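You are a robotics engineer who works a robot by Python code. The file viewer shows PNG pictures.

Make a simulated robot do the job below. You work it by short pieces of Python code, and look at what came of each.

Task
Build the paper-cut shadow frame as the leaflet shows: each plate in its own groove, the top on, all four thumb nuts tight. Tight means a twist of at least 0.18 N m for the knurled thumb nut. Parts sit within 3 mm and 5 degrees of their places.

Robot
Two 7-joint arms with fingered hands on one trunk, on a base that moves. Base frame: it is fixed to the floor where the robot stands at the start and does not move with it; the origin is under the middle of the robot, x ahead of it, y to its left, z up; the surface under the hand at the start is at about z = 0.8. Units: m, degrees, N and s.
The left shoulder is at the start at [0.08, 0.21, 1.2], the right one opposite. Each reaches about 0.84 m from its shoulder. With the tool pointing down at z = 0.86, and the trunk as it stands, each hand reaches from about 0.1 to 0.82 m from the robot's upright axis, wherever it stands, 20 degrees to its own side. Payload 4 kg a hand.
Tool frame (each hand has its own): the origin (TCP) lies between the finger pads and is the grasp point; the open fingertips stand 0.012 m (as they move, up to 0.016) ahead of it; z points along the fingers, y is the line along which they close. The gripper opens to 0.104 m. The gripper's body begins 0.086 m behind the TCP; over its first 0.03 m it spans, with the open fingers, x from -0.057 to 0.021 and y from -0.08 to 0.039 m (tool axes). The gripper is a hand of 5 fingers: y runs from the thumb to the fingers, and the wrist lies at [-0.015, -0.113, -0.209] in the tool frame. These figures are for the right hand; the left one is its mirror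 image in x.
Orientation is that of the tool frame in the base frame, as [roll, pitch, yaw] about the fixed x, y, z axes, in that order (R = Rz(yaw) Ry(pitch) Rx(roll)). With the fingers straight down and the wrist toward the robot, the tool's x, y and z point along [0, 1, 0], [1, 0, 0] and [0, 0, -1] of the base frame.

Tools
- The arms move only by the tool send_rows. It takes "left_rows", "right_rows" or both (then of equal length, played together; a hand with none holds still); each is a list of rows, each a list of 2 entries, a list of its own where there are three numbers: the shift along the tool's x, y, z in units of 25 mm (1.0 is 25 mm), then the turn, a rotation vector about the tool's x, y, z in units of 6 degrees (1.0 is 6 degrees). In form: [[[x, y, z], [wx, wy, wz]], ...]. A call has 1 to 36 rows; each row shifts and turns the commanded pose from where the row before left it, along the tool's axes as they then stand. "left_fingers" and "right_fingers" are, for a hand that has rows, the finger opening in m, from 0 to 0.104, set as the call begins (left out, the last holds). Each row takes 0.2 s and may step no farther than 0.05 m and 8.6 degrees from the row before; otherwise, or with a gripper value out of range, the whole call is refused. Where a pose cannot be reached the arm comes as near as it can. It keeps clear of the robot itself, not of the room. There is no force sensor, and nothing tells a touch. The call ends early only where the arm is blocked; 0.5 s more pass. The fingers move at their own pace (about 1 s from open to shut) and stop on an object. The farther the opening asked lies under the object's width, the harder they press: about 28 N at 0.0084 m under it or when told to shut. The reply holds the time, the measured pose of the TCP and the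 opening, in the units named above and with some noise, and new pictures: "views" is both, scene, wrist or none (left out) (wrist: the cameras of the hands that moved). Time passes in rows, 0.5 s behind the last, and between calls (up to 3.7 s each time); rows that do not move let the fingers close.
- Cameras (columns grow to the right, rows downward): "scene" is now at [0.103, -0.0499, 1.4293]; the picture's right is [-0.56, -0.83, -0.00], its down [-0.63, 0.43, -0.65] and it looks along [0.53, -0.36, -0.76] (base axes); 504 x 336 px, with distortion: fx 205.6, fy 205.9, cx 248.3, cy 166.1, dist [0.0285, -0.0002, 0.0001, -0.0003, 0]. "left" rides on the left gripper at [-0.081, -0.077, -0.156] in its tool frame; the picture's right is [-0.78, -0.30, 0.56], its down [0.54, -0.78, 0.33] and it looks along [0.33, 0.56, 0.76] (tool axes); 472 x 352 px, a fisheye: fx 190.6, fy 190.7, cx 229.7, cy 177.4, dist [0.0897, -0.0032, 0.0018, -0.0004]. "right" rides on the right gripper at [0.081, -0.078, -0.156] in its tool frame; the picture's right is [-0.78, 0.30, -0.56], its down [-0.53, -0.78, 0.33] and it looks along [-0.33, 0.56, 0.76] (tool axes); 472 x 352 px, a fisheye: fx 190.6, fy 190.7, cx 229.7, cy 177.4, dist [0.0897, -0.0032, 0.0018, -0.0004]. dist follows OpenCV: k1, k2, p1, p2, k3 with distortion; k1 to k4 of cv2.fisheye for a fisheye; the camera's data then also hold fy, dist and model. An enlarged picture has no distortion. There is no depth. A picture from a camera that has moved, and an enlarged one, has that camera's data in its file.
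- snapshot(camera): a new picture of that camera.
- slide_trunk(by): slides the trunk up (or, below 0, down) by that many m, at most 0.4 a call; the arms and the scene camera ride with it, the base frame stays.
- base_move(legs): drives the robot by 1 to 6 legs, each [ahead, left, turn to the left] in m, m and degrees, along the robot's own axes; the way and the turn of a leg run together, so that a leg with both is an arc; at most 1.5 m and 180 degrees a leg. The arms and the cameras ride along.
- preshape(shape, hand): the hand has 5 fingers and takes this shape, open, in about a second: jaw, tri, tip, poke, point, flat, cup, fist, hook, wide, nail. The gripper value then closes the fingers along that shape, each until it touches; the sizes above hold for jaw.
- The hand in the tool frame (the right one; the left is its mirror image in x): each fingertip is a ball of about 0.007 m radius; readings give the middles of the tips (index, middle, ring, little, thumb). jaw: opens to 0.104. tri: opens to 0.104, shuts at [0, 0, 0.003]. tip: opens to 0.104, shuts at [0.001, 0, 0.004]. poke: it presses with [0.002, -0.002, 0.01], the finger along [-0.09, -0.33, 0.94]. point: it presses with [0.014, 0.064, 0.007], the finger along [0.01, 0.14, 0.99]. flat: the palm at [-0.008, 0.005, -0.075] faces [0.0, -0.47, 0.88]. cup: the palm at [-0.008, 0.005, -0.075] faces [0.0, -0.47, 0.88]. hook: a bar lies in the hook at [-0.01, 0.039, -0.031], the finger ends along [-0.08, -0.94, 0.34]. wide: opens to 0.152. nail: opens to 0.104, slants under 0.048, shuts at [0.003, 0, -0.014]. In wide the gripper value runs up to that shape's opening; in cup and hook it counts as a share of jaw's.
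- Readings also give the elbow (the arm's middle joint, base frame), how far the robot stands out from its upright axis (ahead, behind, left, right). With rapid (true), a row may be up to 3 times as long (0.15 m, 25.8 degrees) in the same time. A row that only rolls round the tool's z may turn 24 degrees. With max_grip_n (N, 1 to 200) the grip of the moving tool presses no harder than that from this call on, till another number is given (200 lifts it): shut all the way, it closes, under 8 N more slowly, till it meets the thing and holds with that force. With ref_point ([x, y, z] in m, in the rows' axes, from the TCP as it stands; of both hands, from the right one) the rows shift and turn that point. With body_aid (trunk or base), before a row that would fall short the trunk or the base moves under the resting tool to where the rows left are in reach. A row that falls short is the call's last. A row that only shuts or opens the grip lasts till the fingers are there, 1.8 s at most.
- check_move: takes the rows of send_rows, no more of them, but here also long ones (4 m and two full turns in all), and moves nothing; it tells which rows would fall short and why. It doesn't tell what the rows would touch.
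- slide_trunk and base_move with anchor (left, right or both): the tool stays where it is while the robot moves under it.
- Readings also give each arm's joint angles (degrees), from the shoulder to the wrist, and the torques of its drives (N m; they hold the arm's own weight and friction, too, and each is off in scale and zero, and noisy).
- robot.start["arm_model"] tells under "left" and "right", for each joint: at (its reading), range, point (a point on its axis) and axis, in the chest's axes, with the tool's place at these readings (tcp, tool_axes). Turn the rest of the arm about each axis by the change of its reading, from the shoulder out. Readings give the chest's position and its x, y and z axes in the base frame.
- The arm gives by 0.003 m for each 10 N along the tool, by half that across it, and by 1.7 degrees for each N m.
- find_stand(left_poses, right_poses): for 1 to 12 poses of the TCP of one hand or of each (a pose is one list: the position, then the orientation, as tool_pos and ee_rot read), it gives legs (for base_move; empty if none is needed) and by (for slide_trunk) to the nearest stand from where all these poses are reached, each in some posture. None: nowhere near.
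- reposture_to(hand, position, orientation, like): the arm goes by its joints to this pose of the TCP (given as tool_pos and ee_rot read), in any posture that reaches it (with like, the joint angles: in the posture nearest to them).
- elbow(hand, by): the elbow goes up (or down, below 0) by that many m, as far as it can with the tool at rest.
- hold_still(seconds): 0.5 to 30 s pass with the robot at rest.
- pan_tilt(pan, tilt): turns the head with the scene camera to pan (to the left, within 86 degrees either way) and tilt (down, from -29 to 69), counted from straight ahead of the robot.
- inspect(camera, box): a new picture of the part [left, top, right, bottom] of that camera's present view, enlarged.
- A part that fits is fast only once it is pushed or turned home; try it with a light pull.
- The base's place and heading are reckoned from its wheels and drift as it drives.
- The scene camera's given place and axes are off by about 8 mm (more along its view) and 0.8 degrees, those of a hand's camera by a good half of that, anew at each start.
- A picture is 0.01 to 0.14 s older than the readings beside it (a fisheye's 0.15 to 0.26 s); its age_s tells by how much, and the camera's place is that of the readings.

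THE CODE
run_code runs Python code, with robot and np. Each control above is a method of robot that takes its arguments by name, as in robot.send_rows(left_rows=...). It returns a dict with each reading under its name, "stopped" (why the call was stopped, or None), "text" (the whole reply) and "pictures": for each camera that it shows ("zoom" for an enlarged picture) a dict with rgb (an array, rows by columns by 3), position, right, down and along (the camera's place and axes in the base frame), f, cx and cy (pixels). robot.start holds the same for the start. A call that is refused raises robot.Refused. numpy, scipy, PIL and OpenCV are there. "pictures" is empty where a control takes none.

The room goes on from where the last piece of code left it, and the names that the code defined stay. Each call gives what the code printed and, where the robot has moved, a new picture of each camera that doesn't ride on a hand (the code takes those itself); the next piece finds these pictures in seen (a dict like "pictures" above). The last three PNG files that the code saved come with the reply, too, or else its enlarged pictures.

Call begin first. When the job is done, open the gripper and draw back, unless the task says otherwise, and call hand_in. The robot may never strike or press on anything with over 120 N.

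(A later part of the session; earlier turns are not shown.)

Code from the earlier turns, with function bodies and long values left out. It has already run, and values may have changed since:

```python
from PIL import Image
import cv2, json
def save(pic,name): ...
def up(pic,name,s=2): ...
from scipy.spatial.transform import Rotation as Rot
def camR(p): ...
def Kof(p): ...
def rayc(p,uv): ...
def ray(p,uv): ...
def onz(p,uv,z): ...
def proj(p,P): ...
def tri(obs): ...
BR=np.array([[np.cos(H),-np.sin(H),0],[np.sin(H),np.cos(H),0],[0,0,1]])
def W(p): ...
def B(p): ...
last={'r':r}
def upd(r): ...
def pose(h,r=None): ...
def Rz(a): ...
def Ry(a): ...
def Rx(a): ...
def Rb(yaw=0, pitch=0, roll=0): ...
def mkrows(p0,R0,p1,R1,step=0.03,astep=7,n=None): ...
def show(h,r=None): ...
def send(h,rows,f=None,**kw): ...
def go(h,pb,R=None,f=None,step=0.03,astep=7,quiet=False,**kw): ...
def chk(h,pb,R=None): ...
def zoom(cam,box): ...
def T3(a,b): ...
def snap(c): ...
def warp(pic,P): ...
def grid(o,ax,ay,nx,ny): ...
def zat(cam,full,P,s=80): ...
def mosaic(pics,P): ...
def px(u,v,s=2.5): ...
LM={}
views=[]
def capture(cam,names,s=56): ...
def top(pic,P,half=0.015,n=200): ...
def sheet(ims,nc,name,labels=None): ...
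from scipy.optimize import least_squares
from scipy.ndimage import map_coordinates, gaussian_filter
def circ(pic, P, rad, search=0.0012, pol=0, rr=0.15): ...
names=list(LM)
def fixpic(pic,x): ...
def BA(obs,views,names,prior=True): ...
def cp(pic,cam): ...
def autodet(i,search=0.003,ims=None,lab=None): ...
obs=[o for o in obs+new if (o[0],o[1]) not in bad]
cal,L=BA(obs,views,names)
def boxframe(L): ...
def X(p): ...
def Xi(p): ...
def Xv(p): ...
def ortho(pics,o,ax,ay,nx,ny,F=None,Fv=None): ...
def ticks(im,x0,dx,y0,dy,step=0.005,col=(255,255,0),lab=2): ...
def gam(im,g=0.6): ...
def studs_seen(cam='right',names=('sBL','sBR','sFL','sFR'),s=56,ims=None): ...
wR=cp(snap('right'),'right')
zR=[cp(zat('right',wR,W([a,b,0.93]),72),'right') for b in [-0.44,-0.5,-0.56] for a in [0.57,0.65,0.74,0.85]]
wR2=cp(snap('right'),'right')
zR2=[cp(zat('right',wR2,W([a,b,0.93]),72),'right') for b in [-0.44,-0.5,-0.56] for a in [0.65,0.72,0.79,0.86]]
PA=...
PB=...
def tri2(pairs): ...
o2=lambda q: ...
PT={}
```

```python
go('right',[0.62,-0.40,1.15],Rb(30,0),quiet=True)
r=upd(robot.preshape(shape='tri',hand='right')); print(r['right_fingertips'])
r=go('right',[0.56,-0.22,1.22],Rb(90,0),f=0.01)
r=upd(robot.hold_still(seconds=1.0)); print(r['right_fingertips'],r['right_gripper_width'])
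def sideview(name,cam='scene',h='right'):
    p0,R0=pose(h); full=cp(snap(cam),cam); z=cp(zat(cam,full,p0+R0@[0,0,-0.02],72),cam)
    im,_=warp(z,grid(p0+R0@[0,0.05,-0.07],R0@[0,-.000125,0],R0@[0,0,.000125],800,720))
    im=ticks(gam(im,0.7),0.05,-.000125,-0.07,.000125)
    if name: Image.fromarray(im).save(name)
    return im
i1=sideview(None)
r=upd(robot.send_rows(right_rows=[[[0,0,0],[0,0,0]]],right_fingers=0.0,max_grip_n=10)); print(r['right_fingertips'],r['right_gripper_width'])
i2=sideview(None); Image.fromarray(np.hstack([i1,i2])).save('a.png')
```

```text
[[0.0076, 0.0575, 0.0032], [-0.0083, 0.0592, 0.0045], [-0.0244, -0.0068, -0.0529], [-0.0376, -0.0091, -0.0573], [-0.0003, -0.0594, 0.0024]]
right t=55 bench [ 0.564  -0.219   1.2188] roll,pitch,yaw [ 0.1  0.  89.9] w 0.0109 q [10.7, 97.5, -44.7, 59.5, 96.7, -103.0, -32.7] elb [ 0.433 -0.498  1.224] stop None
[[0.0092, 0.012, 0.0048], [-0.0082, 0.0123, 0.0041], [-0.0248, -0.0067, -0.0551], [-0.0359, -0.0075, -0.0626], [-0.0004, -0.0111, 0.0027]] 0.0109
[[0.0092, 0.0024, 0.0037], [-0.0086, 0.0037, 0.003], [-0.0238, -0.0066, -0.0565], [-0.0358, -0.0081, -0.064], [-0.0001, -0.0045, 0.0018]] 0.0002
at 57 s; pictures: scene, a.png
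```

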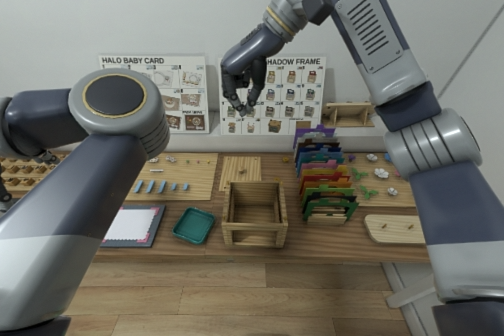

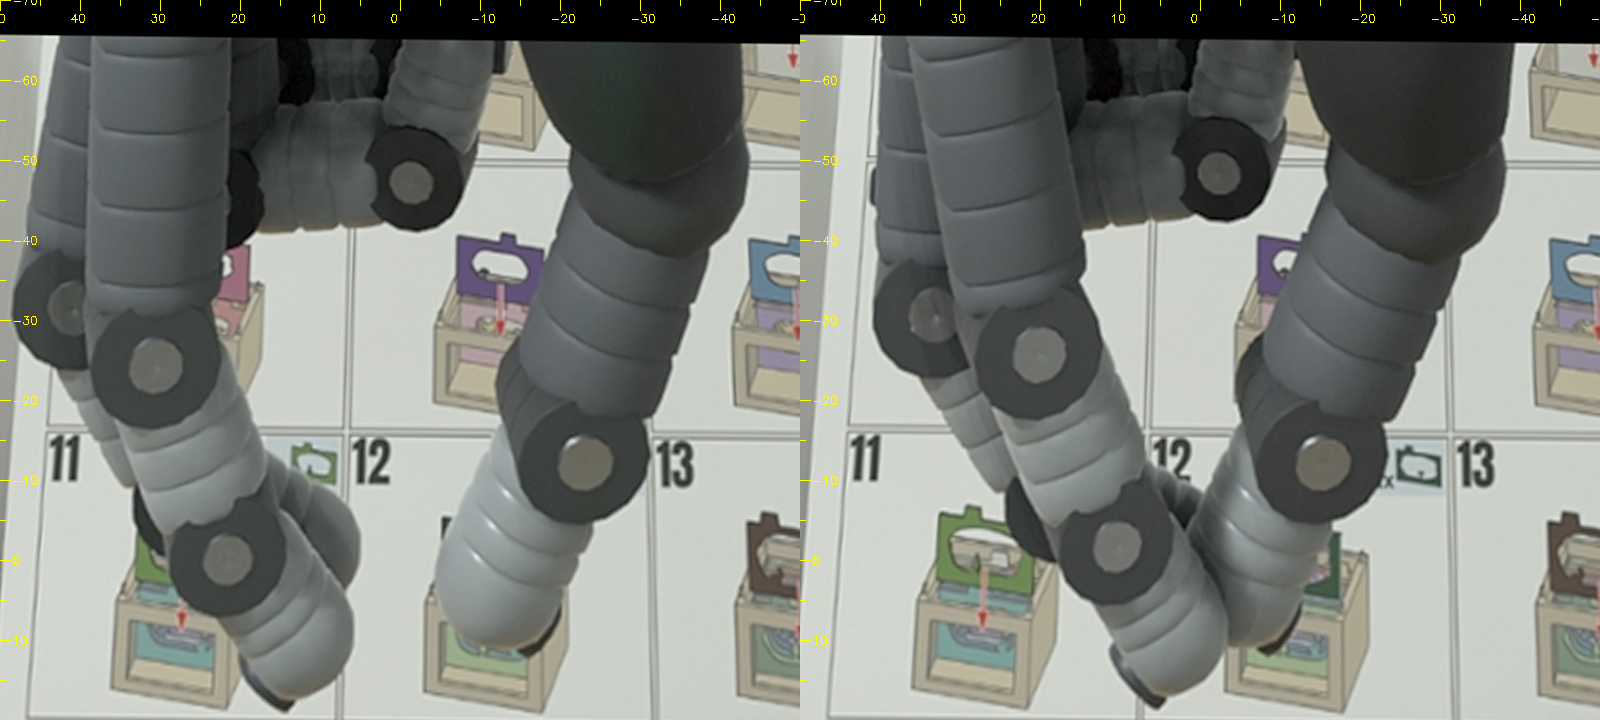

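```python
def pl(pb,R): return list(map(float,W(pb)))+list(map(float,Rot.from_matrix(R).as_euler('xyz',degrees=True)))
P=[pl([0.853,-0.5,0.985],Rb(0,6)),pl([0.853,-0.5,1.14],Rb(0,6)),pl([0.476,-0.19,1.10],Rb(0,6)),pl([0.476,-0.24,0.95],Rb(0,6)),pl([0.55,-0.45,0.93],Rb(0,20)),pl([0.55,-0.45,1.10],Rb(0,6))]
print(robot.find_stand(right_poses=P)['text'])
# own arm model
AM=robot.start['arm_model']
def fk(h,q):
    m=AM[h]; R=np.eye(3); t=np.zeros(3); pts=[]
    for i in range(7):
        a=np.array(m['axis'][i]);a=a/np.linalg.norm(a); c=np.array(m['point'][i]); pts.append(R@c+t)
        Ri=Rot.from_rotvec(a*np.radians(q[i]-m['at'][i])).as_matrix()
        t=R@(c-Ri@c)+t; R=R@Ri
    return R@np.array(m['tcp'])+t,R@np.array(m['tool_axes']).T,pts
def ik(h,p,R,q0,wq=0.0005):
    rg=np.array(AM[h]['range'])
    def f(q):
        a,b,_=fk(h,q); return np.r_[(a-p),0.2*Rot.from_matrix(R.T@b).as_rotvec(),wq*np.radians(q-q0)]
    s=least_squares(f,np.clip(q0,rg[:,0]+1,rg[:,1]-1),bounds=(rg[:,0],rg[:,1])); return s.x,np.linalg.norm(s.fun[:6])
q0=np.array([28.7, 76.6, -66.3, 95.8, 53.4, -99.7, 54.3])
for du,dz in [(0,0),(0.05,0),(0.05,0.1),(0.07,0.15)]:
    print('du,dz',du,dz)
    for pb,pi in [([0.853,-0.5,0.985],6),([0.853,-0.5,1.14],6),([0.476,-0.19,1.10],6),([0.476,-0.24,0.95],6),([0.55,-0.45,0.93],20),([0.55,-0.45,1.10],6),([0.846,-0.387,0.81],0)]:
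        q,e=ik('right',np.array(pb)-[0.0645+du,-0.221,1.203+dz],BR.T@Rb(0,pi),q0)
        print('  ',pb,np.round(q),round(e*1000,1),np.round(fk('right',q)[2][3]+[0.0645+du,-0.221,1.203+dz],3))
```

```text
legs: [[0.15, -0.15, 0.0]]
by: 0.2
du,dz 0 0
   [0.853, -0.5, 0.985] [ 17.  82. -60.  20.  59. -50.   0.] 0.0 [ 0.419 -0.534  1.155]
   [0.853, -0.5, 1.14] [ 11. 101. -57.   5.  63. -61.  -7.] 0.0 [ 0.43  -0.499  1.253]
   [0.476, -0.19, 1.1] [   5.   90.  -69.  109.   51. -115.   88.] 0.0 [ 0.439 -0.472  1.199]
   [0.476, -0.24, 0.95] [  21.   63.  -88.  119.   22. -104.   84.] 0.0 [ 0.384 -0.541  1.065]
   [0.55, -0.45, 0.93] [  79.   59. -105.  121.   11.  -57.   58.] 0.0 [ 0.173 -0.689  1.056]
   [0.55, -0.45, 1.1] [ 55.  75. -56. 114.  55. -98.  41.] 0.0 [ 0.295 -0.672  1.114]
   [0.846, -0.387, 0.81] [ -2.  71. -62.   2.  58. -33.   7.] 15.9 [ 0.423 -0.438  1.099]
du,dz 0.05 0
   [0.853, -0.5, 0.985] [ 30.  77. -64.  47.  53. -57.  14.] 0.0 [ 0.433 -0.591  1.126]
   [0.853, -0.5, 1.14] [ 27.  93. -57.  40.  59. -71.   9.] 0.0 [ 0.453 -0.578  1.21 ]
   [0.476, -0.19, 1.1] [   3.   99.  -73.  116.   63. -115.  102.] 0.0 [ 0.487 -0.463  1.248]
   [0.476, -0.24, 0.95] [  17.   61.  -92.  126.   20. -112.   91.] 0.0 [ 0.436 -0.526  1.058]
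   [0.55, -0.45, 0.93] [ 43.  -9. -29. 130.  10. -67. -15.] 0.0 [ 0.14  -0.394  0.91 ]
   [0.55, -0.45, 1.1] [  58.   73.  -52.  124.   58. -104.   44.] 0.0 [ 0.327 -0.678  1.103]
   [0.846, -0.387, 0.81] [ 11.  66. -71.  28.  48. -42.  24.] 0.0 [ 0.454 -0.501  1.076]
du,dz 0.05 0.1
   [0.853, -0.5, 0.985] [ 29.  68. -68.  41.  51. -45.  13.] 0.0 [ 0.424 -0.579  1.187]
   [0.853, -0.5, 1.14] [ 30.  82. -61.  47.  55. -62.  13.] 0.0 [ 0.44  -0.591  1.252]
   [0.476, -0.19, 1.1] [   3.   77.  -84.  119.   38. -115.  101.] 0.0 [ 0.482 -0.463  1.235]
   [0.476, -0.24, 0.95] [  25.   52. -111.  117.    5.  -97.   96.] 0.0 [ 0.403 -0.549  1.127]
   [0.55, -0.45, 0.93] [ 31. -19. -15. 116.  16. -45. -25.] 0.0 [ 0.092 -0.374  1.025]
   [0.55, -0.45, 1.1] [ 71.  62. -78. 128.  42. -86.  44.] 0.0 [ 0.26  -0.685  1.161]
   [0.846, -0.387, 0.81] [ -2.  61. -64.   2.  57. -24.   9.] 10.5 [ 0.451 -0.438  1.152]
du,dz 0.07 0.15
   [0.853, -0.5, 0.985] [ 32.  63. -72.  44.  48. -40.  16.] 0.0 [ 0.427 -0.584  1.213]
   [0.853, -0.5, 1.14] [ 34.  75. -65.  55.  52. -60.  17.] 0.0 [ 0.44  -0.606  1.27 ]
   [0.476, -0.19, 1.1] [   3.   67.  -91.  120.   26. -115.  102.] 0.0 [ 0.486 -0.461  1.236]
   [0.476, -0.24, 0.95] [  26.   49. -121.  113.   -1.  -93.  103.] 0.0 [ 0.415 -0.546  1.166]
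   [0.55, -0.45, 0.93] [ 23. -24.  -7. 110.  24. -33. -32.] 0.0 [ 0.084 -0.377  1.086]
   [0.55, -0.45, 1.1] [ 80.  64. -96. 131.  34. -74.  51.] 0.0 [ 0.24  -0.698  1.224]
   [0.846, -0.387, 0.81] [ -2.  56. -65.   2.  55. -18.  12.] 17.9 [ 0.456 -0.439  1.179]
at 57 s; pictures: scene
```

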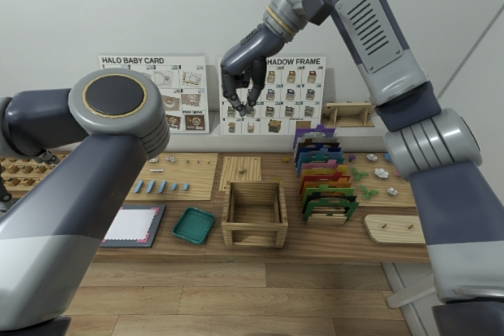

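```python
r=upd(robot.slide_trunk(by=0.10)); 
r=upd(robot.base_move(legs=[[0.05,0,0]])); print(r['stopped'],r['robot x, y, heading'],r['chest position'])
go('right',[0.60,-0.30,1.08],Rb(0,6),f=0.008); upd(robot.hold_still(seconds=0.5)); show('right')
d=capture('right',LM); ims=[];lab=[]; new=autodet(len(views)-1,0.006,ims,lab)
d=capture('scene',LM,60); new+=autodet(len(views)-1,0.006,ims,lab)
sheet(ims,10,'a.png',lab)
for i,n,uv in new: print(i,n,np.round(B(onz(cp(views[i]['z'][n],views[i]['cam']),uv,LM[n][2])-LM[n])[:2]*1000,1))
```

```text
None [0.0158, -0.2478, -23.3] [0.0216, -0.2501, 1.2997]
right t=63 bench [ 0.5978 -0.3012  1.0795] roll,pitch,yaw [0.3 6.1 0.3] w 0.0077 q [33.1, 64.0, -78.3, 114.4, 28.4, -94.6, 65.4] elb [ 0.402 -0.593  1.165] stop None
right t=64 bench [ 0.5979 -0.3011  1.0797] roll,pitch,yaw [0.2 6.  0.5] w 0.0077 q [33.1, 64.1, -78.3, 114.4, 28.5, -94.6, 65.3] elb [ 0.402 -0.593  1.165] stop None
9 hBL [-0.3  2.1]
9 hBR [-0.2  2.1]
9 hFL [0.1 1.7]
9 hFR [0.3 2. ]
9 n1 [-0.   2.4]
9 n2 [0.3 2.2]
9 sBL [0.4 1.8]
9 sBR [0.6 1.9]
9 sFL [0.6 1.7]
9 sFR [0.9 1.8]
10 hBL [0.5 0.8]
10 hBR [-4.3  2. ]
10 hFL [0.3 0.6]
10 hFR [-4.1 -5. ]
10 n1 [ 5.6 -3.8]
10 n2 [0.3 0.6]
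10 sBL [0.3 0.6]
10 sBR [0.4 0.6]
10 sFL [0.2 0.6]
10 sFR [-5.9  2.4]
at 64 s; pictures: scene, a.png
```

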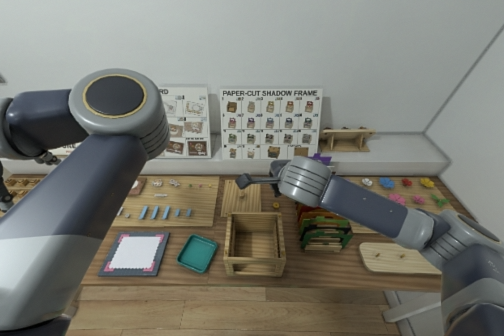

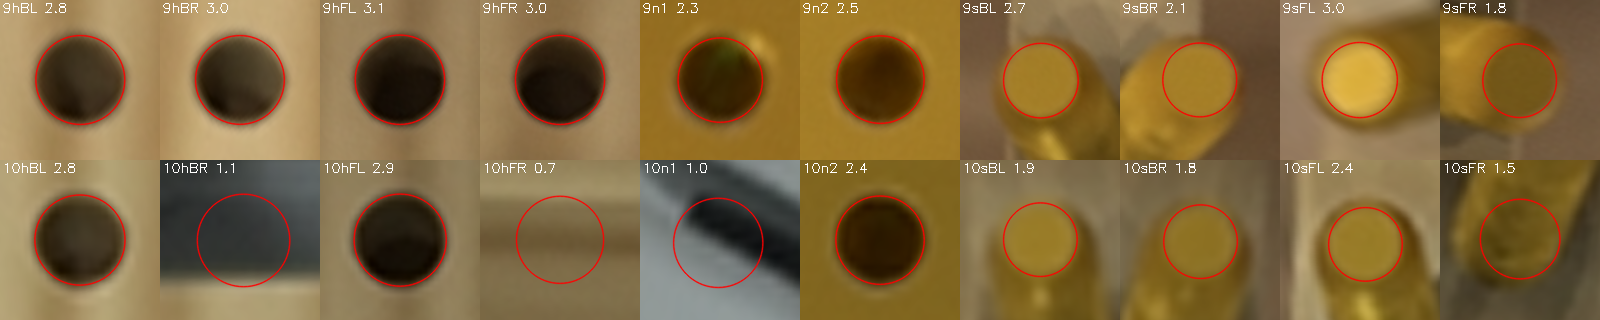

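```python
TAB=dict(white=0,yellow=-.0495,orange=-.0405,red=-.0315,pink=-.0225,purple=-.0135,lblue=-.0045,navy=.0045,teal=.0135,lgreen=.0225,dgreen=.0315,brown=.0405,black=.0495,clear=0)
TAB=dict(white=0,yellow=-.0495,orange=-.0405,red=-.0315,pink=-.0225,purple=-.0135,lblue=-.0045,navy=.0045,teal=.0135,lgreen=.0225,dgreen=.0315,brown=.0405,black=.0495,clear=0)
ORDER=list(TAB); RACK=['dgreen','black','lgreen','orange','red','yellow','pink','teal','lblue','navy','brown','white','clear','purple']
for n in PT:
    if PT[n][0] is not None: print(n,round(((PT[n][2][1]+PT[n][3][1])-(PT[n][0][1]+PT[n][1][1]))/2*1000,1),TAB[n])
DIM=dict(W=0.150,H=0.105,t=0.0016,th=0.018,tw=0.024,tb=0.028,ch=0.003)
def outline(n,D=None):
    D=D or DIM; w=D['W']/2;c=TAB[n];Hh=D['H'];ch=D['ch']
    # (y,z) going: top-left -> top-right -> bottom-right -> bottom-left
    return dict(topL=((w,0),(c+D['tb']/2,0)),tabL=((c+D['tb']/2,0),(c+D['tw']/2,D['th'])),tabT=((c+D['tw']/2,D['th']),(c-D['tw']/2,D['th'])),
      tabR=((c-D['tw']/2,D['th']),(c-D['tb']/2,0)),topR=((c-D['tb']/2,0),(-w,0)),right=((-w,0),(-w,-Hh+ch)),bot=((-w+ch,-Hh),(w-ch,-Hh)),left=((w,-Hh+ch),(w,0)))
def segcurves(n,seg,T,cam,ts,D=None):
    D=D or DIM; a,b=np.array(outline(n,D)[seg]); p,R=T
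    yz=a+(b-a)*ts[:,None]; e=R@np.r_[0,b-a]; e/=np.linalg.norm(e); no=R@np.array([0,(b-a)[1],-(b-a)[0]]); no/=np.linalg.norm(no)
    sg=1 if (cam-p)@R[:,0]>0 else -1
    near=np.c_[np.full(len(ts),sg*D['t']/2),yz]; far=near*[-1,1,1]
    mid=p+R@near[len(ts)//2]; d=(cam-mid)/np.linalg.norm(cam-mid)
    return ([near,far] if d@no>0.12 else [near]),e
def sampler(pics,C,offs):
    # C: N x 3 centres, offs: N x M x 3 -> N x M x 3 colours, valid
    best=np.full(len(C),-1e9); out=np.zeros(offs.shape); 
    for p in pics:
        h,w_=p['rgb'].shape[:2]; uv=proj(p,C).reshape(-1,2); m=np.minimum(np.minimum(uv[:,0],w_-uv[:,0]),np.minimum(uv[:,1],h-uv[:,1]))
        m[((C-p['position'])@camR(p))[:,2]<=0]=-1e9
        k=m>best
        if not k.any(): continue
        u=proj(p,(C[k][:,None]+offs[k]).reshape(-1,3)).reshape(k.sum(),-1,2).astype(np.float32)
        out[k]=cv2.remap(p['rgb'],u[...,0],u[...,1],cv2.INTER_CUBIC,borderMode=cv2.BORDER_REPLICATE); best[k]=m[k]
    return out,best>12
def handmask(C,cam,hp):
    # True where point is not hidden by hand capsules; hp=(p,R,gap)
    if hp is None: return np.ones(len(C),bool)
    p,R,g=hp; caps=[((0,-g,.003),(0,-g-.011,-.012),.010),((0,-g-.011,-.012),(0,-.033,-.048),.012),((0,-.033,-.048),(0,-.03,-.09),.02),((.009,g,.004),(.009,g+.01,-.005),.009),((-.009,g,.004),(-.009,g+.01,-.005),.009)]
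    ok=np.ones(len(C),bool); d=C-cam; L=np.linalg.norm(d,axis=1); d=d/L[:,None]
    for a,b,r_ in caps:
        for t in np.linspace(0,1,8):
            q=p+R@(np.array(a)*(1-t)+np.array(b)*t)-cam; s=d@q; dist=np.linalg.norm(q-s[:,None]*d,axis=1)
            ok&=~((dist<r_)&(s<L+0.004))
    return ok
def measure(n,T,pics,segs,rng,hp=None,D=None):
    cam=np.array(pics[0]['position']); M=[]; ds=0.00008; K=int(rng/ds)+12; ss=np.arange(-K,K+1)*ds
    for seg,(t0,t1) in segs.items():
        ts=np.linspace(t0,t1,40); cur,e=segcurves(n,seg,T,cam,ts,D)
        Gs=[];ok=np.ones(len(ts),bool)
        for c in cur:
            C=T[0]+c@T[1].T; d=C-cam; d/=np.linalg.norm(d,axis=1)[:,None]; nn=np.cross(e,d); nn/=np.linalg.norm(nn,axis=1)[:,None]
            col,v=sampler(pics,C,nn[:,None]*ss[None,:,None]); ok&=v&handmask(C,cam,hp)
            col=np.sqrt(np.maximum(col,0)+8)*16
            g=np.linalg.norm(gaussian_filter(col,(0.7,2.2,0),order=(0,1,0)),axis=2); Gs.append(np.sqrt(g))
            if c is cur[0]: C0,n0,c0=C,nn,c
        if ok.sum()<6: continue
        G=np.mean(Gs,0)[ok]; tt=ts[ok]; tt=(tt-tt[0])/(tt[-1]-tt[0]); Ls=np.linalg.norm(C0[ok][0]-C0[ok][-1])
        k=K-12; sl=min(2*k,int(Ls*0.06/ds)+1); cand=np.arange(-k,k+1,0.5); best=(-1,0,0)
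        for dsl in np.linspace(-sl,sl,min(61,4*sl+1)):
            idx=np.clip(cand[:,None]+dsl*(tt-.5)[None]+K,0,2*K-1); i0=idx.astype(int); f=idx-i0; rr=np.arange(len(tt))[None]
            sc=(G[rr,i0]*(1-f)+G[rr,i0+1]*f).mean(1); j=sc.argmax()
            if sc[j]>best[0]: best=(sc[j],cand[j],dsl)
        for j,s in [(0,best[1]-best[2]/2),(-1,best[1]+best[2]/2)]:
            M.append(dict(seg=seg,loc=c0[ok][j],n=n0[ok][j],q=C0[ok][j]+n0[ok][j]*s*ds,w=min(1,np.sqrt(Ls/0.05)),sc=best[0],cam=cam,e=e))
    return M
def fitplate(n,T0,sets,rngs=(0.004,0.0015,0.0006),prior=(0.004,0.004,0.004,3,4,4),hp=None,verbose=True):
    T=T0; x=np.zeros(6); pr=np.array(prior,float); pr[3:]=np.radians(pr[3:])
    mk=lambda x:(T0[0]+T0[1]@x[:3],T0[1]@Rot.from_rotvec(x[3:]).as_matrix())
    for rng in rngs:
        M=sum([measure(n,T,pics,segs,rng,hp) for pics,segs in sets],[])
        def rs(x):
            p,R=mk(x); return np.array([m['n']@(p+R@m['loc']-m['q']) for m in M])
        f=lambda x: np.r_[rs(x)*[m['w'] for m in M]/0.00012,x/pr]
        s=least_squares(f,x,loss='soft_l1',f_scale=3,x_scale=pr); s=least_squares(f,s.x,loss='cauchy',f_scale=2,x_scale=pr); x=s.x; T=mk(x)
    e=rs(x)*1000
    if verbose: print(' fit',n,'d(mm)',np.round(x[:3]*1000,1),'deg',np.round(np.degrees(x[3:]),1),'res',' '.join('%s:%.2f,%.2f'%(M[i]['seg'],e[i],e[i+1]) for i in range(0,len(M),2)))
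    return T,np.abs(e)
def vcam(cam,P,half,nx,ny=None,upv=(0,0,1)):
    # virtual picture centred on P, half width (m) at P
    ny=ny or nx; d=P-cam; L=np.linalg.norm(d); d=d/L; r_=np.cross(d,upv); r_/=np.linalg.norm(r_); dn=np.cross(d,r_)
    return dict(position=cam,right=r_,down=dn,along=d,f=nx/2/half*L,cx=nx/2-.5,cy=ny/2-.5,size=(nx,ny))
def render(v,pics):
    nx,ny=v['size']; G=grid(v['position']+v['along']-v['right']*v['cx']/v['f']-v['down']*v['cy']/v['f'],v['right']/v['f'],v['down']/v['f'],nx,ny)
    return np.ascontiguousarray(mosaic(pics,G))
def dots(im,v,P,col=(255,0,0),r=1):
    for u in proj(v,P).reshape(-1,2):
        if abs(u).max()<5000: cv2.circle(im,(int(u[0]*8),int(u[1]*8)),r*8,col,-1,cv2.LINE_AA,3)
def drawplate(im,v,n,T,col=(255,0,255)):
    for seg,(a,b) in outline(n).items():
        k=max(3,int(np.linalg.norm(np.subtract(a,b))/0.006))
        for c in segcurves(n,seg,T,v['position'],np.linspace(0,1,k))[0]: dots(im,v,T[0]+c@T[1].T,col)
RYAW=-1.35
def rackpose(n):
    k=RACK.index(n)-7
    return W(np.array([0.7132,-0.4826,0.9410])+Rz(RYAW)@[0.0234*k,0,0.004*k]),BR@Rz(RYAW)
def eulerb(R,F=None): 
    e=Rot.from_matrix((BR if F is None else F).T@R).as_euler('xyz',degrees=True); return np.round(e,2)
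def servo(h,pb,R,tol=0.0006,atol=0.35,it=3,f=None,step=0.03,**kw):
    r=go(h,pb,R,f=f,step=step,quiet=True,**kw)
    for i in range(it):
        p0,R0=pose(h)
        if r['stopped'] or (np.linalg.norm(p0-W(pb))<tol and np.degrees(Rot.from_matrix(R0.T@R).magnitude())<atol): break
        r=go(h,pb,R,quiet=True)
    return r
T=rackpose('white'); tab=B(T[0]+T[1]@[0,0,0.018]); print(tab)
go('right',[0.72,-0.45,1.06],Rb(RYAW,20),quiet=True)
servo('right',tab+[0,0,0.035],Rb(RYAW,20)); show('right')
def platezooms(cam,T,pts,s=70):
    full=cp(snap(cam),cam); return full,[cp(zat(cam,full,T[0]+T[1]@np.array([0,y,z]),s),cam) for y,z in pts]
full,zs=platezooms('right',T,[(0.055,-0.01),(0,0),(-0.055,0)])
p0,R0=pose('right')
SR=dict(topL=(.05,.95),tabL=(.15,.9),tabT=(.1,.9),tabR=(.1,.85),topR=(.05,.95),left=(.65,.97),right=(.03,.3))
Tw,e=fitplate('white',T,[(zs,SR)],prior=(.003,.003,.004,.5,1.5,1),hp=(p0,R0,0.011))
print(B(Tw[0]),eulerb(Tw[1]))
v=vcam(full['position'],T[0],0.09,1300,700,W([1,0,0])); im=render(v,zs); drawplate(im,v,'white',Tw); Image.fromarray(im).save('a.png')
```

```text
white -0.1 0
brown 39.9 0.0405
navy 4.3 0.0045
lblue -4.5 -0.0045
teal 13.4 0.0135
pink -22.5 -0.0225
yellow -49.2 -0.0495
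red -31.3 -0.0315
orange -40.1 -0.0405
[ 0.8068 -0.4848  0.975 ]
right t=69 bench [ 0.8061 -0.485   1.0111] roll,pitch,yaw [ 0.  20.2 -1.5] w 0.0077 q [47.2, 62.2, -81.2, 73.9, 26.4, -40.9, 42.2] elb [ 0.354 -0.635  1.16 ] stop None
 fit white d(mm) [ 4.1 -0.8  2.1] deg [0.  0.1 0.1] res topL:-0.00,-0.00 tabL:0.06,0.05 tabT:-0.01,-0.01 tabR:0.11,0.11 left:0.01,-0.01 right:-0.00,-0.01
[ 0.8108 -0.4857  0.9591] [ 0.03  0.07 -1.21]
at 69 s; pictures: scene, a.png
```

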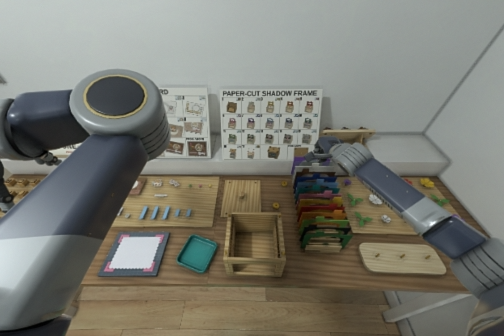

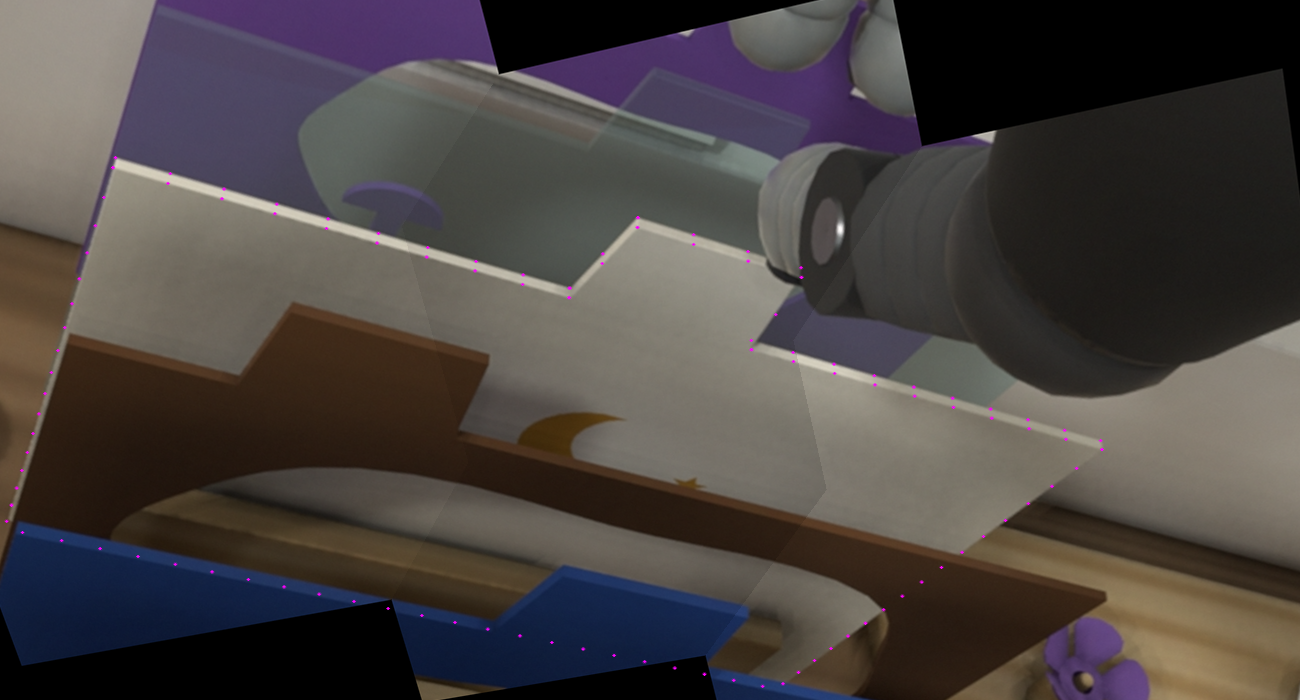

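```python
def tipsW(h='right'):
    p0,R0=pose(h); return p0+np.array(last['r'][h+'_fingertips'])@R0.T
def drawtips(im,v,h='right',idx=(0,1,4)):
    for i in idx:
        P=tipsW(h)[i]; u=proj(v,P); r_=0.007*v['f']/np.linalg.norm(P-v['position'])
        cv2.circle(im,(int(u[0]),int(u[1])),int(r_),(0,255,255),1,cv2.LINE_AA)
def rackfit(n,T,name='a.png',rngs=(0.003,0.001,0.0005),segs=None,half=0.085,size=(1000,560)):
    c=TAB[n]; full,zs=platezooms('right',T,[(0.055,-0.01),(0.002 if abs(c)>0.02 else c,0.003),(-0.055,0)],76)
    p0,R0=pose('right'); g=last['r']['right_gripper_width']/2+0.007
    T2,e=fitplate(n,T,[(zs,segs or SR)],rngs=rngs,prior=(.003,.003,.004,.4,1.0,1),hp=(p0,R0,g))
    print(' plate',B(T2[0]),eulerb(T2[1]),'tips in plate frame',np.round(((tipsW()[[0,1,4]]-T2[0])@T2[1]-[0,c,0.018])*1000,1).tolist())
    v=vcam(full['position'],T[0],half,size[0],size[1],W([1,0,0])); im=render(v,zs); drawplate(im,v,n,T2); drawtips(im,v)
    if name: Image.fromarray(im).save(name)
    return T2,im
tab=B(Tw[0]+Tw[1]@[0,0,0.018])
servo('right',tab+[-0.002,0,0.014],Rb(-1.2,20),step=0.01); show('right')
Tw,_=rackfit('white',Tw)
```

```text
right t=72 bench [ 0.811  -0.4868  0.9908] roll,pitch,yaw [-0.  20.  -1.3] w 0.0077 q [46.1, 60.4, -81.2, 70.5, 25.3, -38.1, 41.7] elb [ 0.357 -0.632  1.15 ] stop None
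 fit white d(mm) [-0.8 -0.2 -4. ] deg [0.1 0.4 0.2] res topL:-0.00,0.02 tabL:0.01,-0.04 tabT:0.05,-0.27 left:-0.04,0.06
 plate [ 0.81   -0.4859  0.9551] [ 0.13  0.44 -0.98] tips in plate frame [[12.6, 8.3, 17.8], [12.8, -9.4, 18.1], [-9.1, -0.2, 10.3]]
at 72 s; pictures: scene, a.png
```

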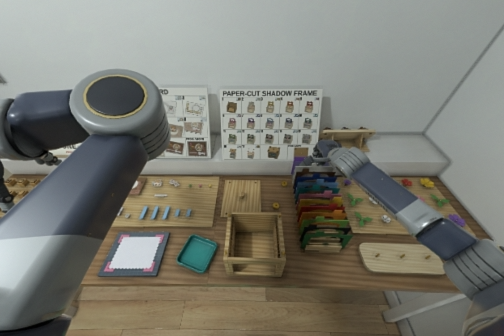

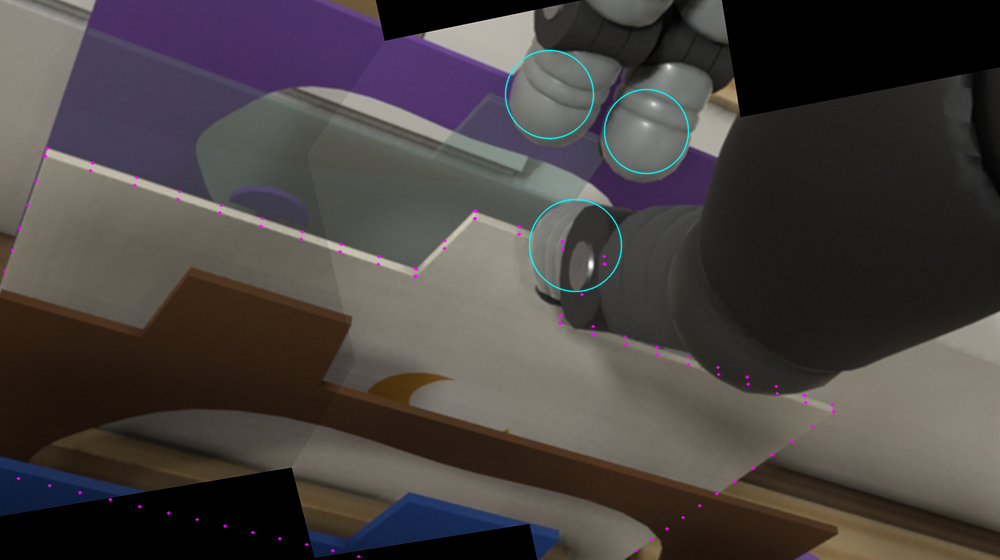

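```python
def handmask(C,cam,hp):
    if hp is None: return np.ones(len(C),bool)
    p,R,g=hp; caps=[((0,-g,.003),(0,-g-.011,-.012),.0085),((0,-g-.011,-.012),(0,-.030,-.048),.0105),((0,-.030,-.048),(-.005,-.025,-.09),.014),((.009,g,.004),(.009,g+.01,-.005),.008),((-.009,g,.004),(-.009,g+.01,-.005),.008)]
    ok=np.ones(len(C),bool); d=C-cam; L=np.linalg.norm(d,axis=1); d=d/L[:,None]
    for a,b,r_ in caps:
        for t in np.linspace(0,1,8):
            q=p+R@(np.array(a)*(1-t)+np.array(b)*t)-cam; s=d@q; dist=np.linalg.norm(q-s[:,None]*d,axis=1)
            ok&=~((dist<r_)&(s<L+0.004))
    return ok
SR['right']=(.03,.38)
for k in range(2):
    upd(robot.hold_still(seconds=1.0)); show('right'); print(B(last['r']['chest position']))
    Tw,_=rackfit('white',Tw)
```

```text
right t=73 bench [ 0.811  -0.4866  0.9908] roll,pitch,yaw [-0.  20.  -1.3] w 0.0077 q [46.1, 60.4, -81.2, 70.6, 25.3, -38.1, 41.7] elb [ 0.357 -0.632  1.15 ] stop None
[ 0.1167 -0.221   1.3015]
 fit white d(mm) [-0.4  1.4  2. ] deg [-0.1 -0.4 -0.2] res topL:0.01,-0.01 tabL:-0.02,-0.04 tabT:-0.03,-0.03 left:0.01,0.00 right:-0.04,0.03
 plate [ 0.8097 -0.4844  0.9571] [ 0.06  0.09 -1.21] tips in plate frame [[13.1, 7.0, 15.8], [13.3, -10.7, 16.0], [-8.6, -1.5, 8.4]]
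right t=74 bench [ 0.811  -0.4866  0.9908] roll,pitch,yaw [-0.  20.  -1.3] w 0.0077 q [46.1, 60.4, -81.2, 70.6, 25.3, -38.1, 41.7] elb [ 0.357 -0.632  1.15 ] stop None
[ 0.1167 -0.221   1.3015]
 fit white d(mm) [ 0. -0. -0.] deg [0.  0.  0.1] res topL:-0.01,0.00 tabL:0.08,-0.04 tabT:0.01,0.01 left:0.00,-0.01 right:0.01,0.00
 plate [ 0.8097 -0.4845  0.9571] [ 0.08  0.11 -1.15] tips in plate frame [[13.0, 7.1, 15.8], [13.2, -10.6, 16.0], [-8.7, -1.5, 8.4]]
at 74 s; pictures: scene, a.png
```

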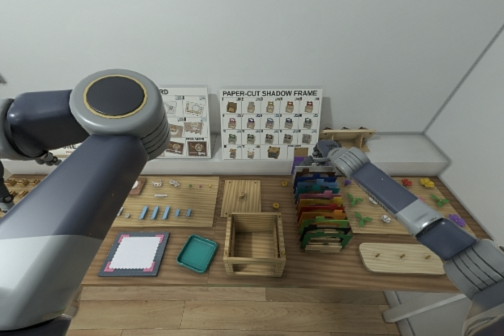

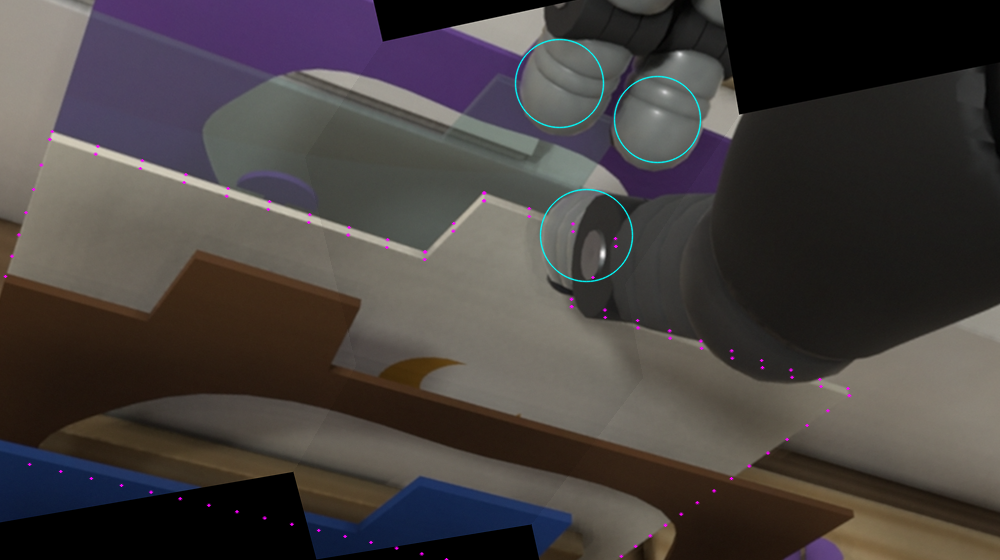

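```python
def rel(h,d,dR=None,f=None,step=0.01,n=None,quiet=False,**kw):
    p0,R0=pose(h); R1=R0 if dR is None else BR@Rot.from_euler('xyz',dR,degrees=True).as_matrix()@BR.T@R0
    r=send(h,mkrows(p0,R0,p0+W(d),R1,step,5,n),f,**kw)
    p1,R2=pose(h)
    if not quiet: print(' rel cmd',np.round(np.array(d)*1000,1),'got',np.round(B(p1-p0)*1000,1),np.round(Rot.from_matrix(BR.T@R2@R0.T@BR).as_euler('xyz',degrees=True),2),r['stopped'] or '')
    return r
rel('right',[-0.0035,0.0017,-0.003])
rel('right',[0,0,0])
rel('right',[0,0,-0.008],step=0.004)
upd(robot.hold_still(seconds=0.5))
Tw,_=rackfit('white',Tw)
```

```text
rel cmd [-3.5  1.7 -3. ] got [-6.6  1.4 -2.5] [ 0.1 -0.  -0.1] 
 rel cmd [0 0 0] got [ 0.3  0.  -0.4] [0.  0.  0.1] 
 rel cmd [ 0.  0. -8.] got [  2.4  -1.2 -10.5] [-0.1  0.  -0. ] 
 fit white d(mm) [ 0.1  1.8 -1.2] deg [-0.  -0.  -0.1] res topL:0.00,0.00 tabL:0.04,-0.07 tabT:-0.00,-0.00 left:-0.01,0.01 right:-0.07,0.06
 plate [ 0.8098 -0.4827  0.9559] [ 0.06  0.1  -1.26] tips in plate frame [[9.0, 5.4, 3.6], [9.3, -12.3, 3.9], [-12.6, -3.1, -3.8]]
at 76 s; pictures: scene, a.png
```

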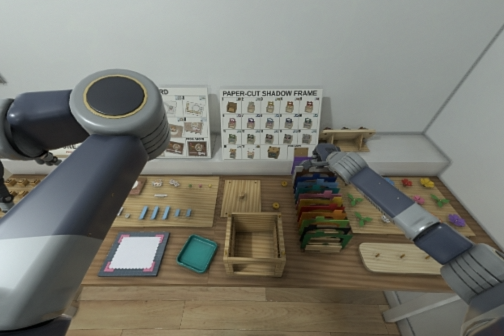

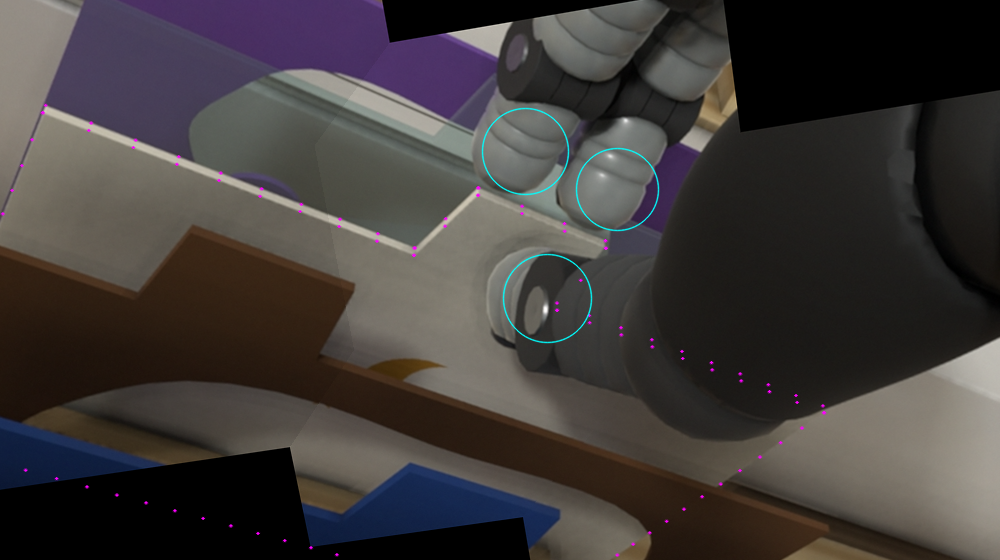

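```python
for i,d in enumerate(views):
    if d['cam']!='right': continue
    p0,R0=pose('right',d['r']); print(i,(d['full']['position']-p0)@R0*1000,np.degrees(Rot.from_matrix(R0.T@camR(d['full'])).as_rotvec()))
f_=snap('right'); p0,R0=pose('right'); print('now',(f_['position']-p0)@R0*1000,np.degrees(Rot.from_matrix(R0.T@camR(f_)).as_rotvec()))
r=robot.snapshot(camera='right'); print(r.keys())
for k in range(3):
    upd(robot.hold_still(seconds=0.5)); f_=snap('right'); p0,R0=pose('right'); print('now',B(p0),B(f_['position']),(f_['position']-p0)@R0*1000,last['r']['right_fingertips'][0],last['r']['right_fingertips'][4])
```

```text
0 [  80.1534  -77.3977 -156.6881] [-38.5753  38.3814 143.5208]
2 [  79.5244  -77.1285 -155.7271] [-38.5033  38.6526 143.5067]
3 [  80.7681  -77.7209 -154.2829] [-38.5551  38.5261 143.5579]
4 [  82.6643  -77.9101 -154.6036] [-38.8743  38.4834 143.5335]
5 [  80.4417  -77.4059 -153.9793] [-38.5131  38.598  143.6881]
6 [  80.2561  -78.9769 -154.5993] [-38.648   38.4389 143.5596]
7 [  81.278   -77.6809 -155.7016] [-38.6771  38.3546 143.7876]
8 [  80.9417  -78.6329 -154.437 ] [-38.6838  38.3307 143.6132]
9 [  82.065   -77.0144 -154.4105] [-38.6669  38.4324 143.6809]
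now [  82.7395  -78.202  -155.6324] [-38.6561  38.503  143.712 ]
dict_keys(['stopped', 'text', 'taken', 'pictures'])
now [ 0.8071 -0.4865  0.9776] [ 0.6822 -0.4008  1.0971] [  82.8302  -78.2415 -155.6468] [0.0092, 0.0111, 0.004] [0.0006, -0.0118, 0.0035]
now [ 0.8071 -0.4865  0.9776] [ 0.6822 -0.4008  1.097 ] [  82.8302  -78.2757 -155.5529] [0.0092, 0.0111, 0.004] [0.0006, -0.0118, 0.0035]
now [ 0.8071 -0.4865  0.9776] [ 0.6822 -0.4008  1.097 ] [  82.8302  -78.2757 -155.5529] [0.0092, 0.0111, 0.004] [0.0006, -0.0118, 0.0035]
at 78 s; pictures: scene
```

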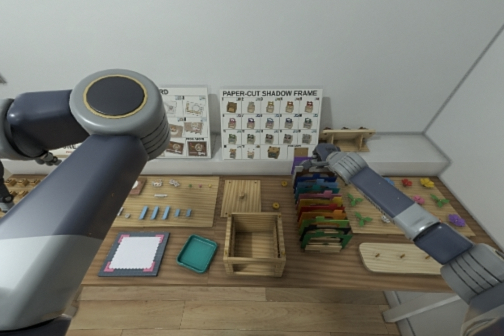

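```python
RTC=Rot.from_rotvec(np.radians([-38.64,38.46,143.62])).as_matrix(); PTC=np.array([0.0810,-0.0778,-0.1553])
def hand_from(raw):
    R=camR(raw)@RTC.T; return np.array(raw['position'])-R@PTC,R
import copy
def relocate(pic,p0,R0):
    q=dict(pic); q['position']=p0+R0@PTC; q['right'],q['down'],q['along']=(R0@RTC).T; return q
v2=[]
for d in views:
    e=dict(d)
    if d['cam']=='right':
        p0,R0=pose('right',d['r']); e['z']={n:relocate(z,p0,R0) for n,z in d['z'].items()}
    v2.append(e)
o9=[o for o in new if o[0]==9]
import io,contextlib
for nm,vv in [('camera',views),('tool',v2)]:
    f=io.StringIO()
    with contextlib.redirect_stdout(f): c_,L_=BA(obs,vv,names)
    print(nm,'\n'.join(l for l in f.getvalue().split('\n') if l.startswith(('view','cost','right'))))
```

```text
camera right [1.2401 3.6466 0.3258] [-0.8457  0.0661 -0.4507] sd [0.3503 0.3784 0.4797] [0.0657 0.0661 0.0719]
view 0 [-0.757   0.0281  0.2534] [-0.058  -0.0393  0.0344]
view 1 [ 0.015  -0.0106  0.0182] [-0.0029 -0.0021  0.0062]
view 2 [-0.0538  0.038   0.4798] [-0.0714 -0.014  -0.0239]
view 3 [-0.0342  0.0005 -0.1744] [ 0.0401  0.0037 -0.031 ]
view 4 [ 0.4619 -0.2388 -0.2824] [ 0.0364 -0.0102  0.0374]
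view 5 [ 0.0271  0.1903 -0.2358] [-0.0546  0.0184 -0.0141]
view 6 [ 0.0892  0.0219 -0.2423] [0.058  0.0343 0.0028]
view 7 [-0.0186  0.5635 -0.0644] [-0.0014 -0.0093 -0.0847]
view 8 [ 0.0996 -0.6802  0.3846] [0.0358 0.0167 0.0714]
cost 24.766028102880345 []
tool right [1.5776 2.8364 0.4727] [-0.7756  0.0207 -0.5722] sd [0.3607 0.3767 0.4842] [0.0705 0.0734 0.0776]
view 0 [ 0.127  -0.3506 -0.5567] [-0.0244 -0.0511 -0.0347]
view 1 [ 0.0145 -0.013   0.0198] [-0.0029 -0.0026  0.0052]
view 2 [ 0.9303 -0.2734  0.3066] [ 0.0759 -0.0141 -0.0833]
view 3 [0.1994 0.1863 0.4949] [ 0.0836 -0.0196 -0.0638]
view 4 [ 0.1123 -0.4653 -0.28  ] [0.0289 0.0793 0.0259]
view 5 [-0.1921  0.2073  0.2359] [-0.0644  0.014   0.0604]
view 6 [-0.1775  0.7131 -0.099 ] [ 0.0433 -0.0033 -0.0257]
view 7 [-0.5281  0.1897 -0.3026] [-0.1436 -0.0457  0.0662]
view 8 [-0.1826 -0.0887  0.1621] [-0.0336  0.0483  0.0446]
cost 34.41342467808388 []
at 78 s; pictures: none, as the robot has not moved
```

```python
CMD={}
def initcmd(h):
    p1,R1=pose(h)
    if h=='right':
        p2,R2=hand_from(snap('right')); CMD[h]=((p1+p2)/2,Rot.from_matrix([R1,R2]).mean().as_matrix())
    else: CMD[h]=(p1,R1)
initcmd('right'); initcmd('left')
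def mv(h,p,R=None,f=None,step=0.03,astep=7,n=None,ease=False,**kw):
    # p,R in base frame, from the tracked commanded pose
    p0,R0=CMD[h]; R=R0 if R is None else R; p=np.array(p,float)
    rows=mkrows(p0,R0,p,R,step,astep,n)
    r=send(h,rows,f,**kw); CMD[h]=(p,R)
    pm,Rm=pose(h); e=np.linalg.norm(pm-p); a=np.degrees(Rot.from_matrix(R.T@Rm).magnitude())
    if r['stopped'] or e>0.006 or a>2:
        print('!! off',np.round(B(pm-p)*1000,1),round(a,1),r['stopped'])
        if r['stopped']: initcmd(h); raise RuntimeError('stopped')
    return r
def mb(h,pb,R=None,**kw): return mv(h,W(pb),R,**kw)
def mr(h,d,**kw): return mv(h,CMD[h][0]+W(d),**kw)
_cp=cp
def cp(pic,cam):
    if cam=='right': pic=relocate(pic,*CMD['right'])
    return fixpic(pic,cal[cam])
def tipsW(h='right'):
    p0,R0=CMD[h]; return p0+np.array(last['r'][h+'_fingertips'])@R0.T
def rackfit(n,T,name='a.png',rngs=(0.003,0.001,0.0005),segs=None,half=0.085,size=(1000,560),verbose=True):
    c=TAB[n]; full,zs=platezooms('right',T,[(0.055,-0.01),(0.002 if abs(c)>0.02 else c,0.003),(-0.055,0)],76)
    p0,R0=CMD['right']; g=last['r']['right_gripper_width']/2+0.007
    T2,e=fitplate(n,T,[(zs,segs or SR)],rngs=rngs,prior=(.003,.003,.004,.4,1.0,1),hp=(p0,R0,g),verbose=verbose)
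    print(' plate',B(T2[0]),eulerb(T2[1]),'tips in plate frame',np.round(((tipsW()[[0,1,4]]-T2[0])@T2[1]-[0,c,0.018])*1000,1).tolist())
    v=vcam(full['position'],T[0],half,size[0],size[1],W([1,0,0])); im=render(v,zs); drawplate(im,v,n,T2); drawtips(im,v)
    if name: Image.fromarray(im).save(name)
    return T2,im
def errs(h='right'):
    pm,Rm=pose(h); pc,Rc=hand_from(snap(h)); print('   tool-cmd',np.round(B(pm-CMD[h][0])*1000,1),'cam-cmd',np.round(B(pc-CMD[h][0])*1000,1))
Tw,_=rackfit('white',Tw,verbose=False);errs()
for d in [(0,0,0.02),(0.005,0.003,0.005),(-0.002,-0.001,0),(-0.003,-0.0005,-0.012)]:
    mr('right',d,step=0.01); Tw,_=rackfit('white',Tw,verbose=False);errs()
```

```text
plate [ 0.8101 -0.4835  0.9557] [ 0.04  0.2  -1.25] tips in plate frame [[8.5, 7.1, 4.0], [8.7, -10.6, 4.2], [-13.2, -1.5, -3.4]]
   tool-cmd [ 0.3 -0.9 -0. ] cam-cmd [-0.3  0.9  0. ]
 plate [ 0.8097 -0.4829  0.9609] [ 0.21  0.32 -1.23] tips in plate frame [[8.7, 6.6, 18.8], [9.0, -11.1, 19.0], [-12.9, -2.0, 11.3]]
   tool-cmd [ 0.5 -0.1  1.9] cam-cmd [ 2.4 -0.1  1.7]
 plate [ 0.8101 -0.4835  0.9553] [ 0.14  0.16 -1.14] tips in plate frame [[13.3, 10.2, 29.4], [13.5, -7.5, 29.7], [-8.4, 1.7, 22.0]]
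   tool-cmd [-1.  -0.3  3.1] cam-cmd [-0.2 -0.6  1.5]
 plate [ 0.8091 -0.4837  0.9548] [ 0.09  0.09 -1.16] tips in plate frame [[12.5, 9.4, 29.9], [12.6, -8.3, 30.1], [-9.3, 0.8, 22.5]]
   tool-cmd [-0.9 -2.   2.7] cam-cmd [-1.1 -1.1  2.4]
 plate [ 0.8104 -0.4835  0.9539] [ 0.07 -0.08 -1.18] tips in plate frame [[8.3, 8.6, 18.7], [8.5, -9.1, 18.9], [-13.4, 0.0, 11.4]]
   tool-cmd [-1.8 -0.5  0.9] cam-cmd [-0.5 -1.   1.9]
at 81 s; pictures: scene, a.png
```

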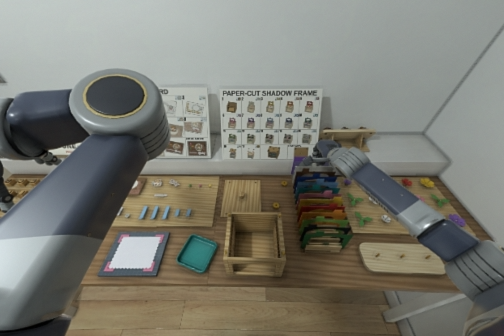

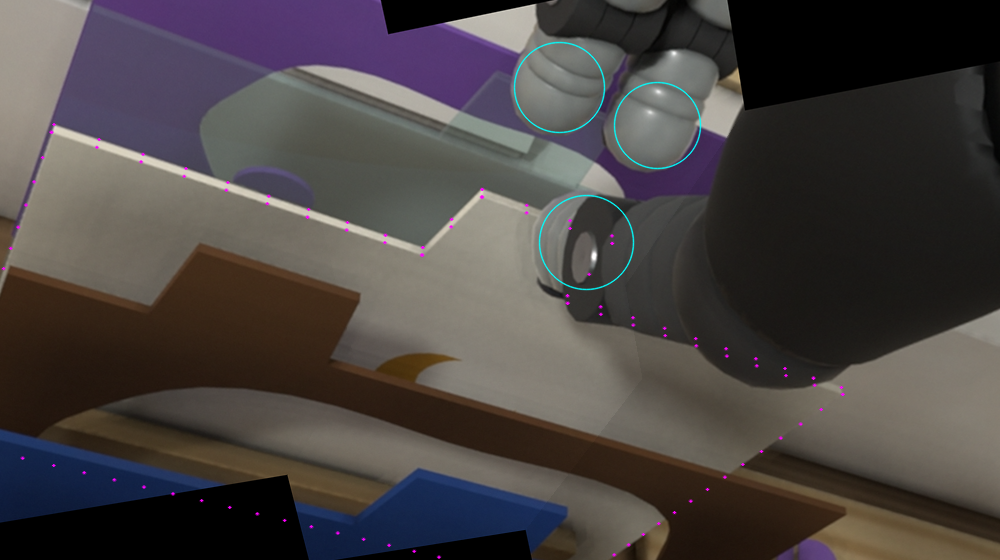

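```python
def hold(t=0.5): return upd(robot.hold_still(seconds=t))
mr('right',(0.0006,0,-0.012),step=0.006); mr('right',(0,0,-0.011),step=0.003); hold()
Tw,i1=rackfit('white',Tw,verbose=False,name=None,half=0.05,size=(700,500))
def grip(h,f,N=None,n=1):
    kw={} if N is None else dict(max_grip_n=N)
    r=send(h,[[[0,0,0],[0,0,0]]]*n,f,**kw); return r
r=grip('right',0.0,6); hold(); print(last['r']['right_gripper_width'],last['r']['right_fingertips'])
Tw2,i2=rackfit('white',Tw,verbose=True,name=None,half=0.05,size=(700,500))
Image.fromarray(np.hstack([i1,i2])).save('a.png')
```

```text
plate [ 0.8119 -0.4833  0.9548] [ 0.12 -0.29 -1.09] tips in plate frame [[7.5, 8.3, -5.1], [7.6, -9.4, -4.9], [-14.3, -0.2, -12.4]]
0.0 [[0.0076, 0.0058, 0.0039], [-0.0083, 0.0052, 0.004], [-0.0248, -0.0066, -0.0617], [-0.0354, -0.0083, -0.0664], [-0.0003, -0.0063, 0.003]]
 fit white d(mm) [-2.5 -0.2 -0.3] deg [ 0.4 -1.3  0.2] res topL:-0.02,-0.01 tabL:0.13,0.08 tabT:0.03,0.03 left:0.01,-0.07 right:0.50,-0.18
 plate [ 0.8094 -0.4835  0.9544] [ 0.49 -1.57 -0.87] tips in plate frame [[5.2, 7.0, -6.7], [4.5, -8.9, -6.8], [-6.6, -0.8, -9.6]]
at 85 s; pictures: scene, a.png
```

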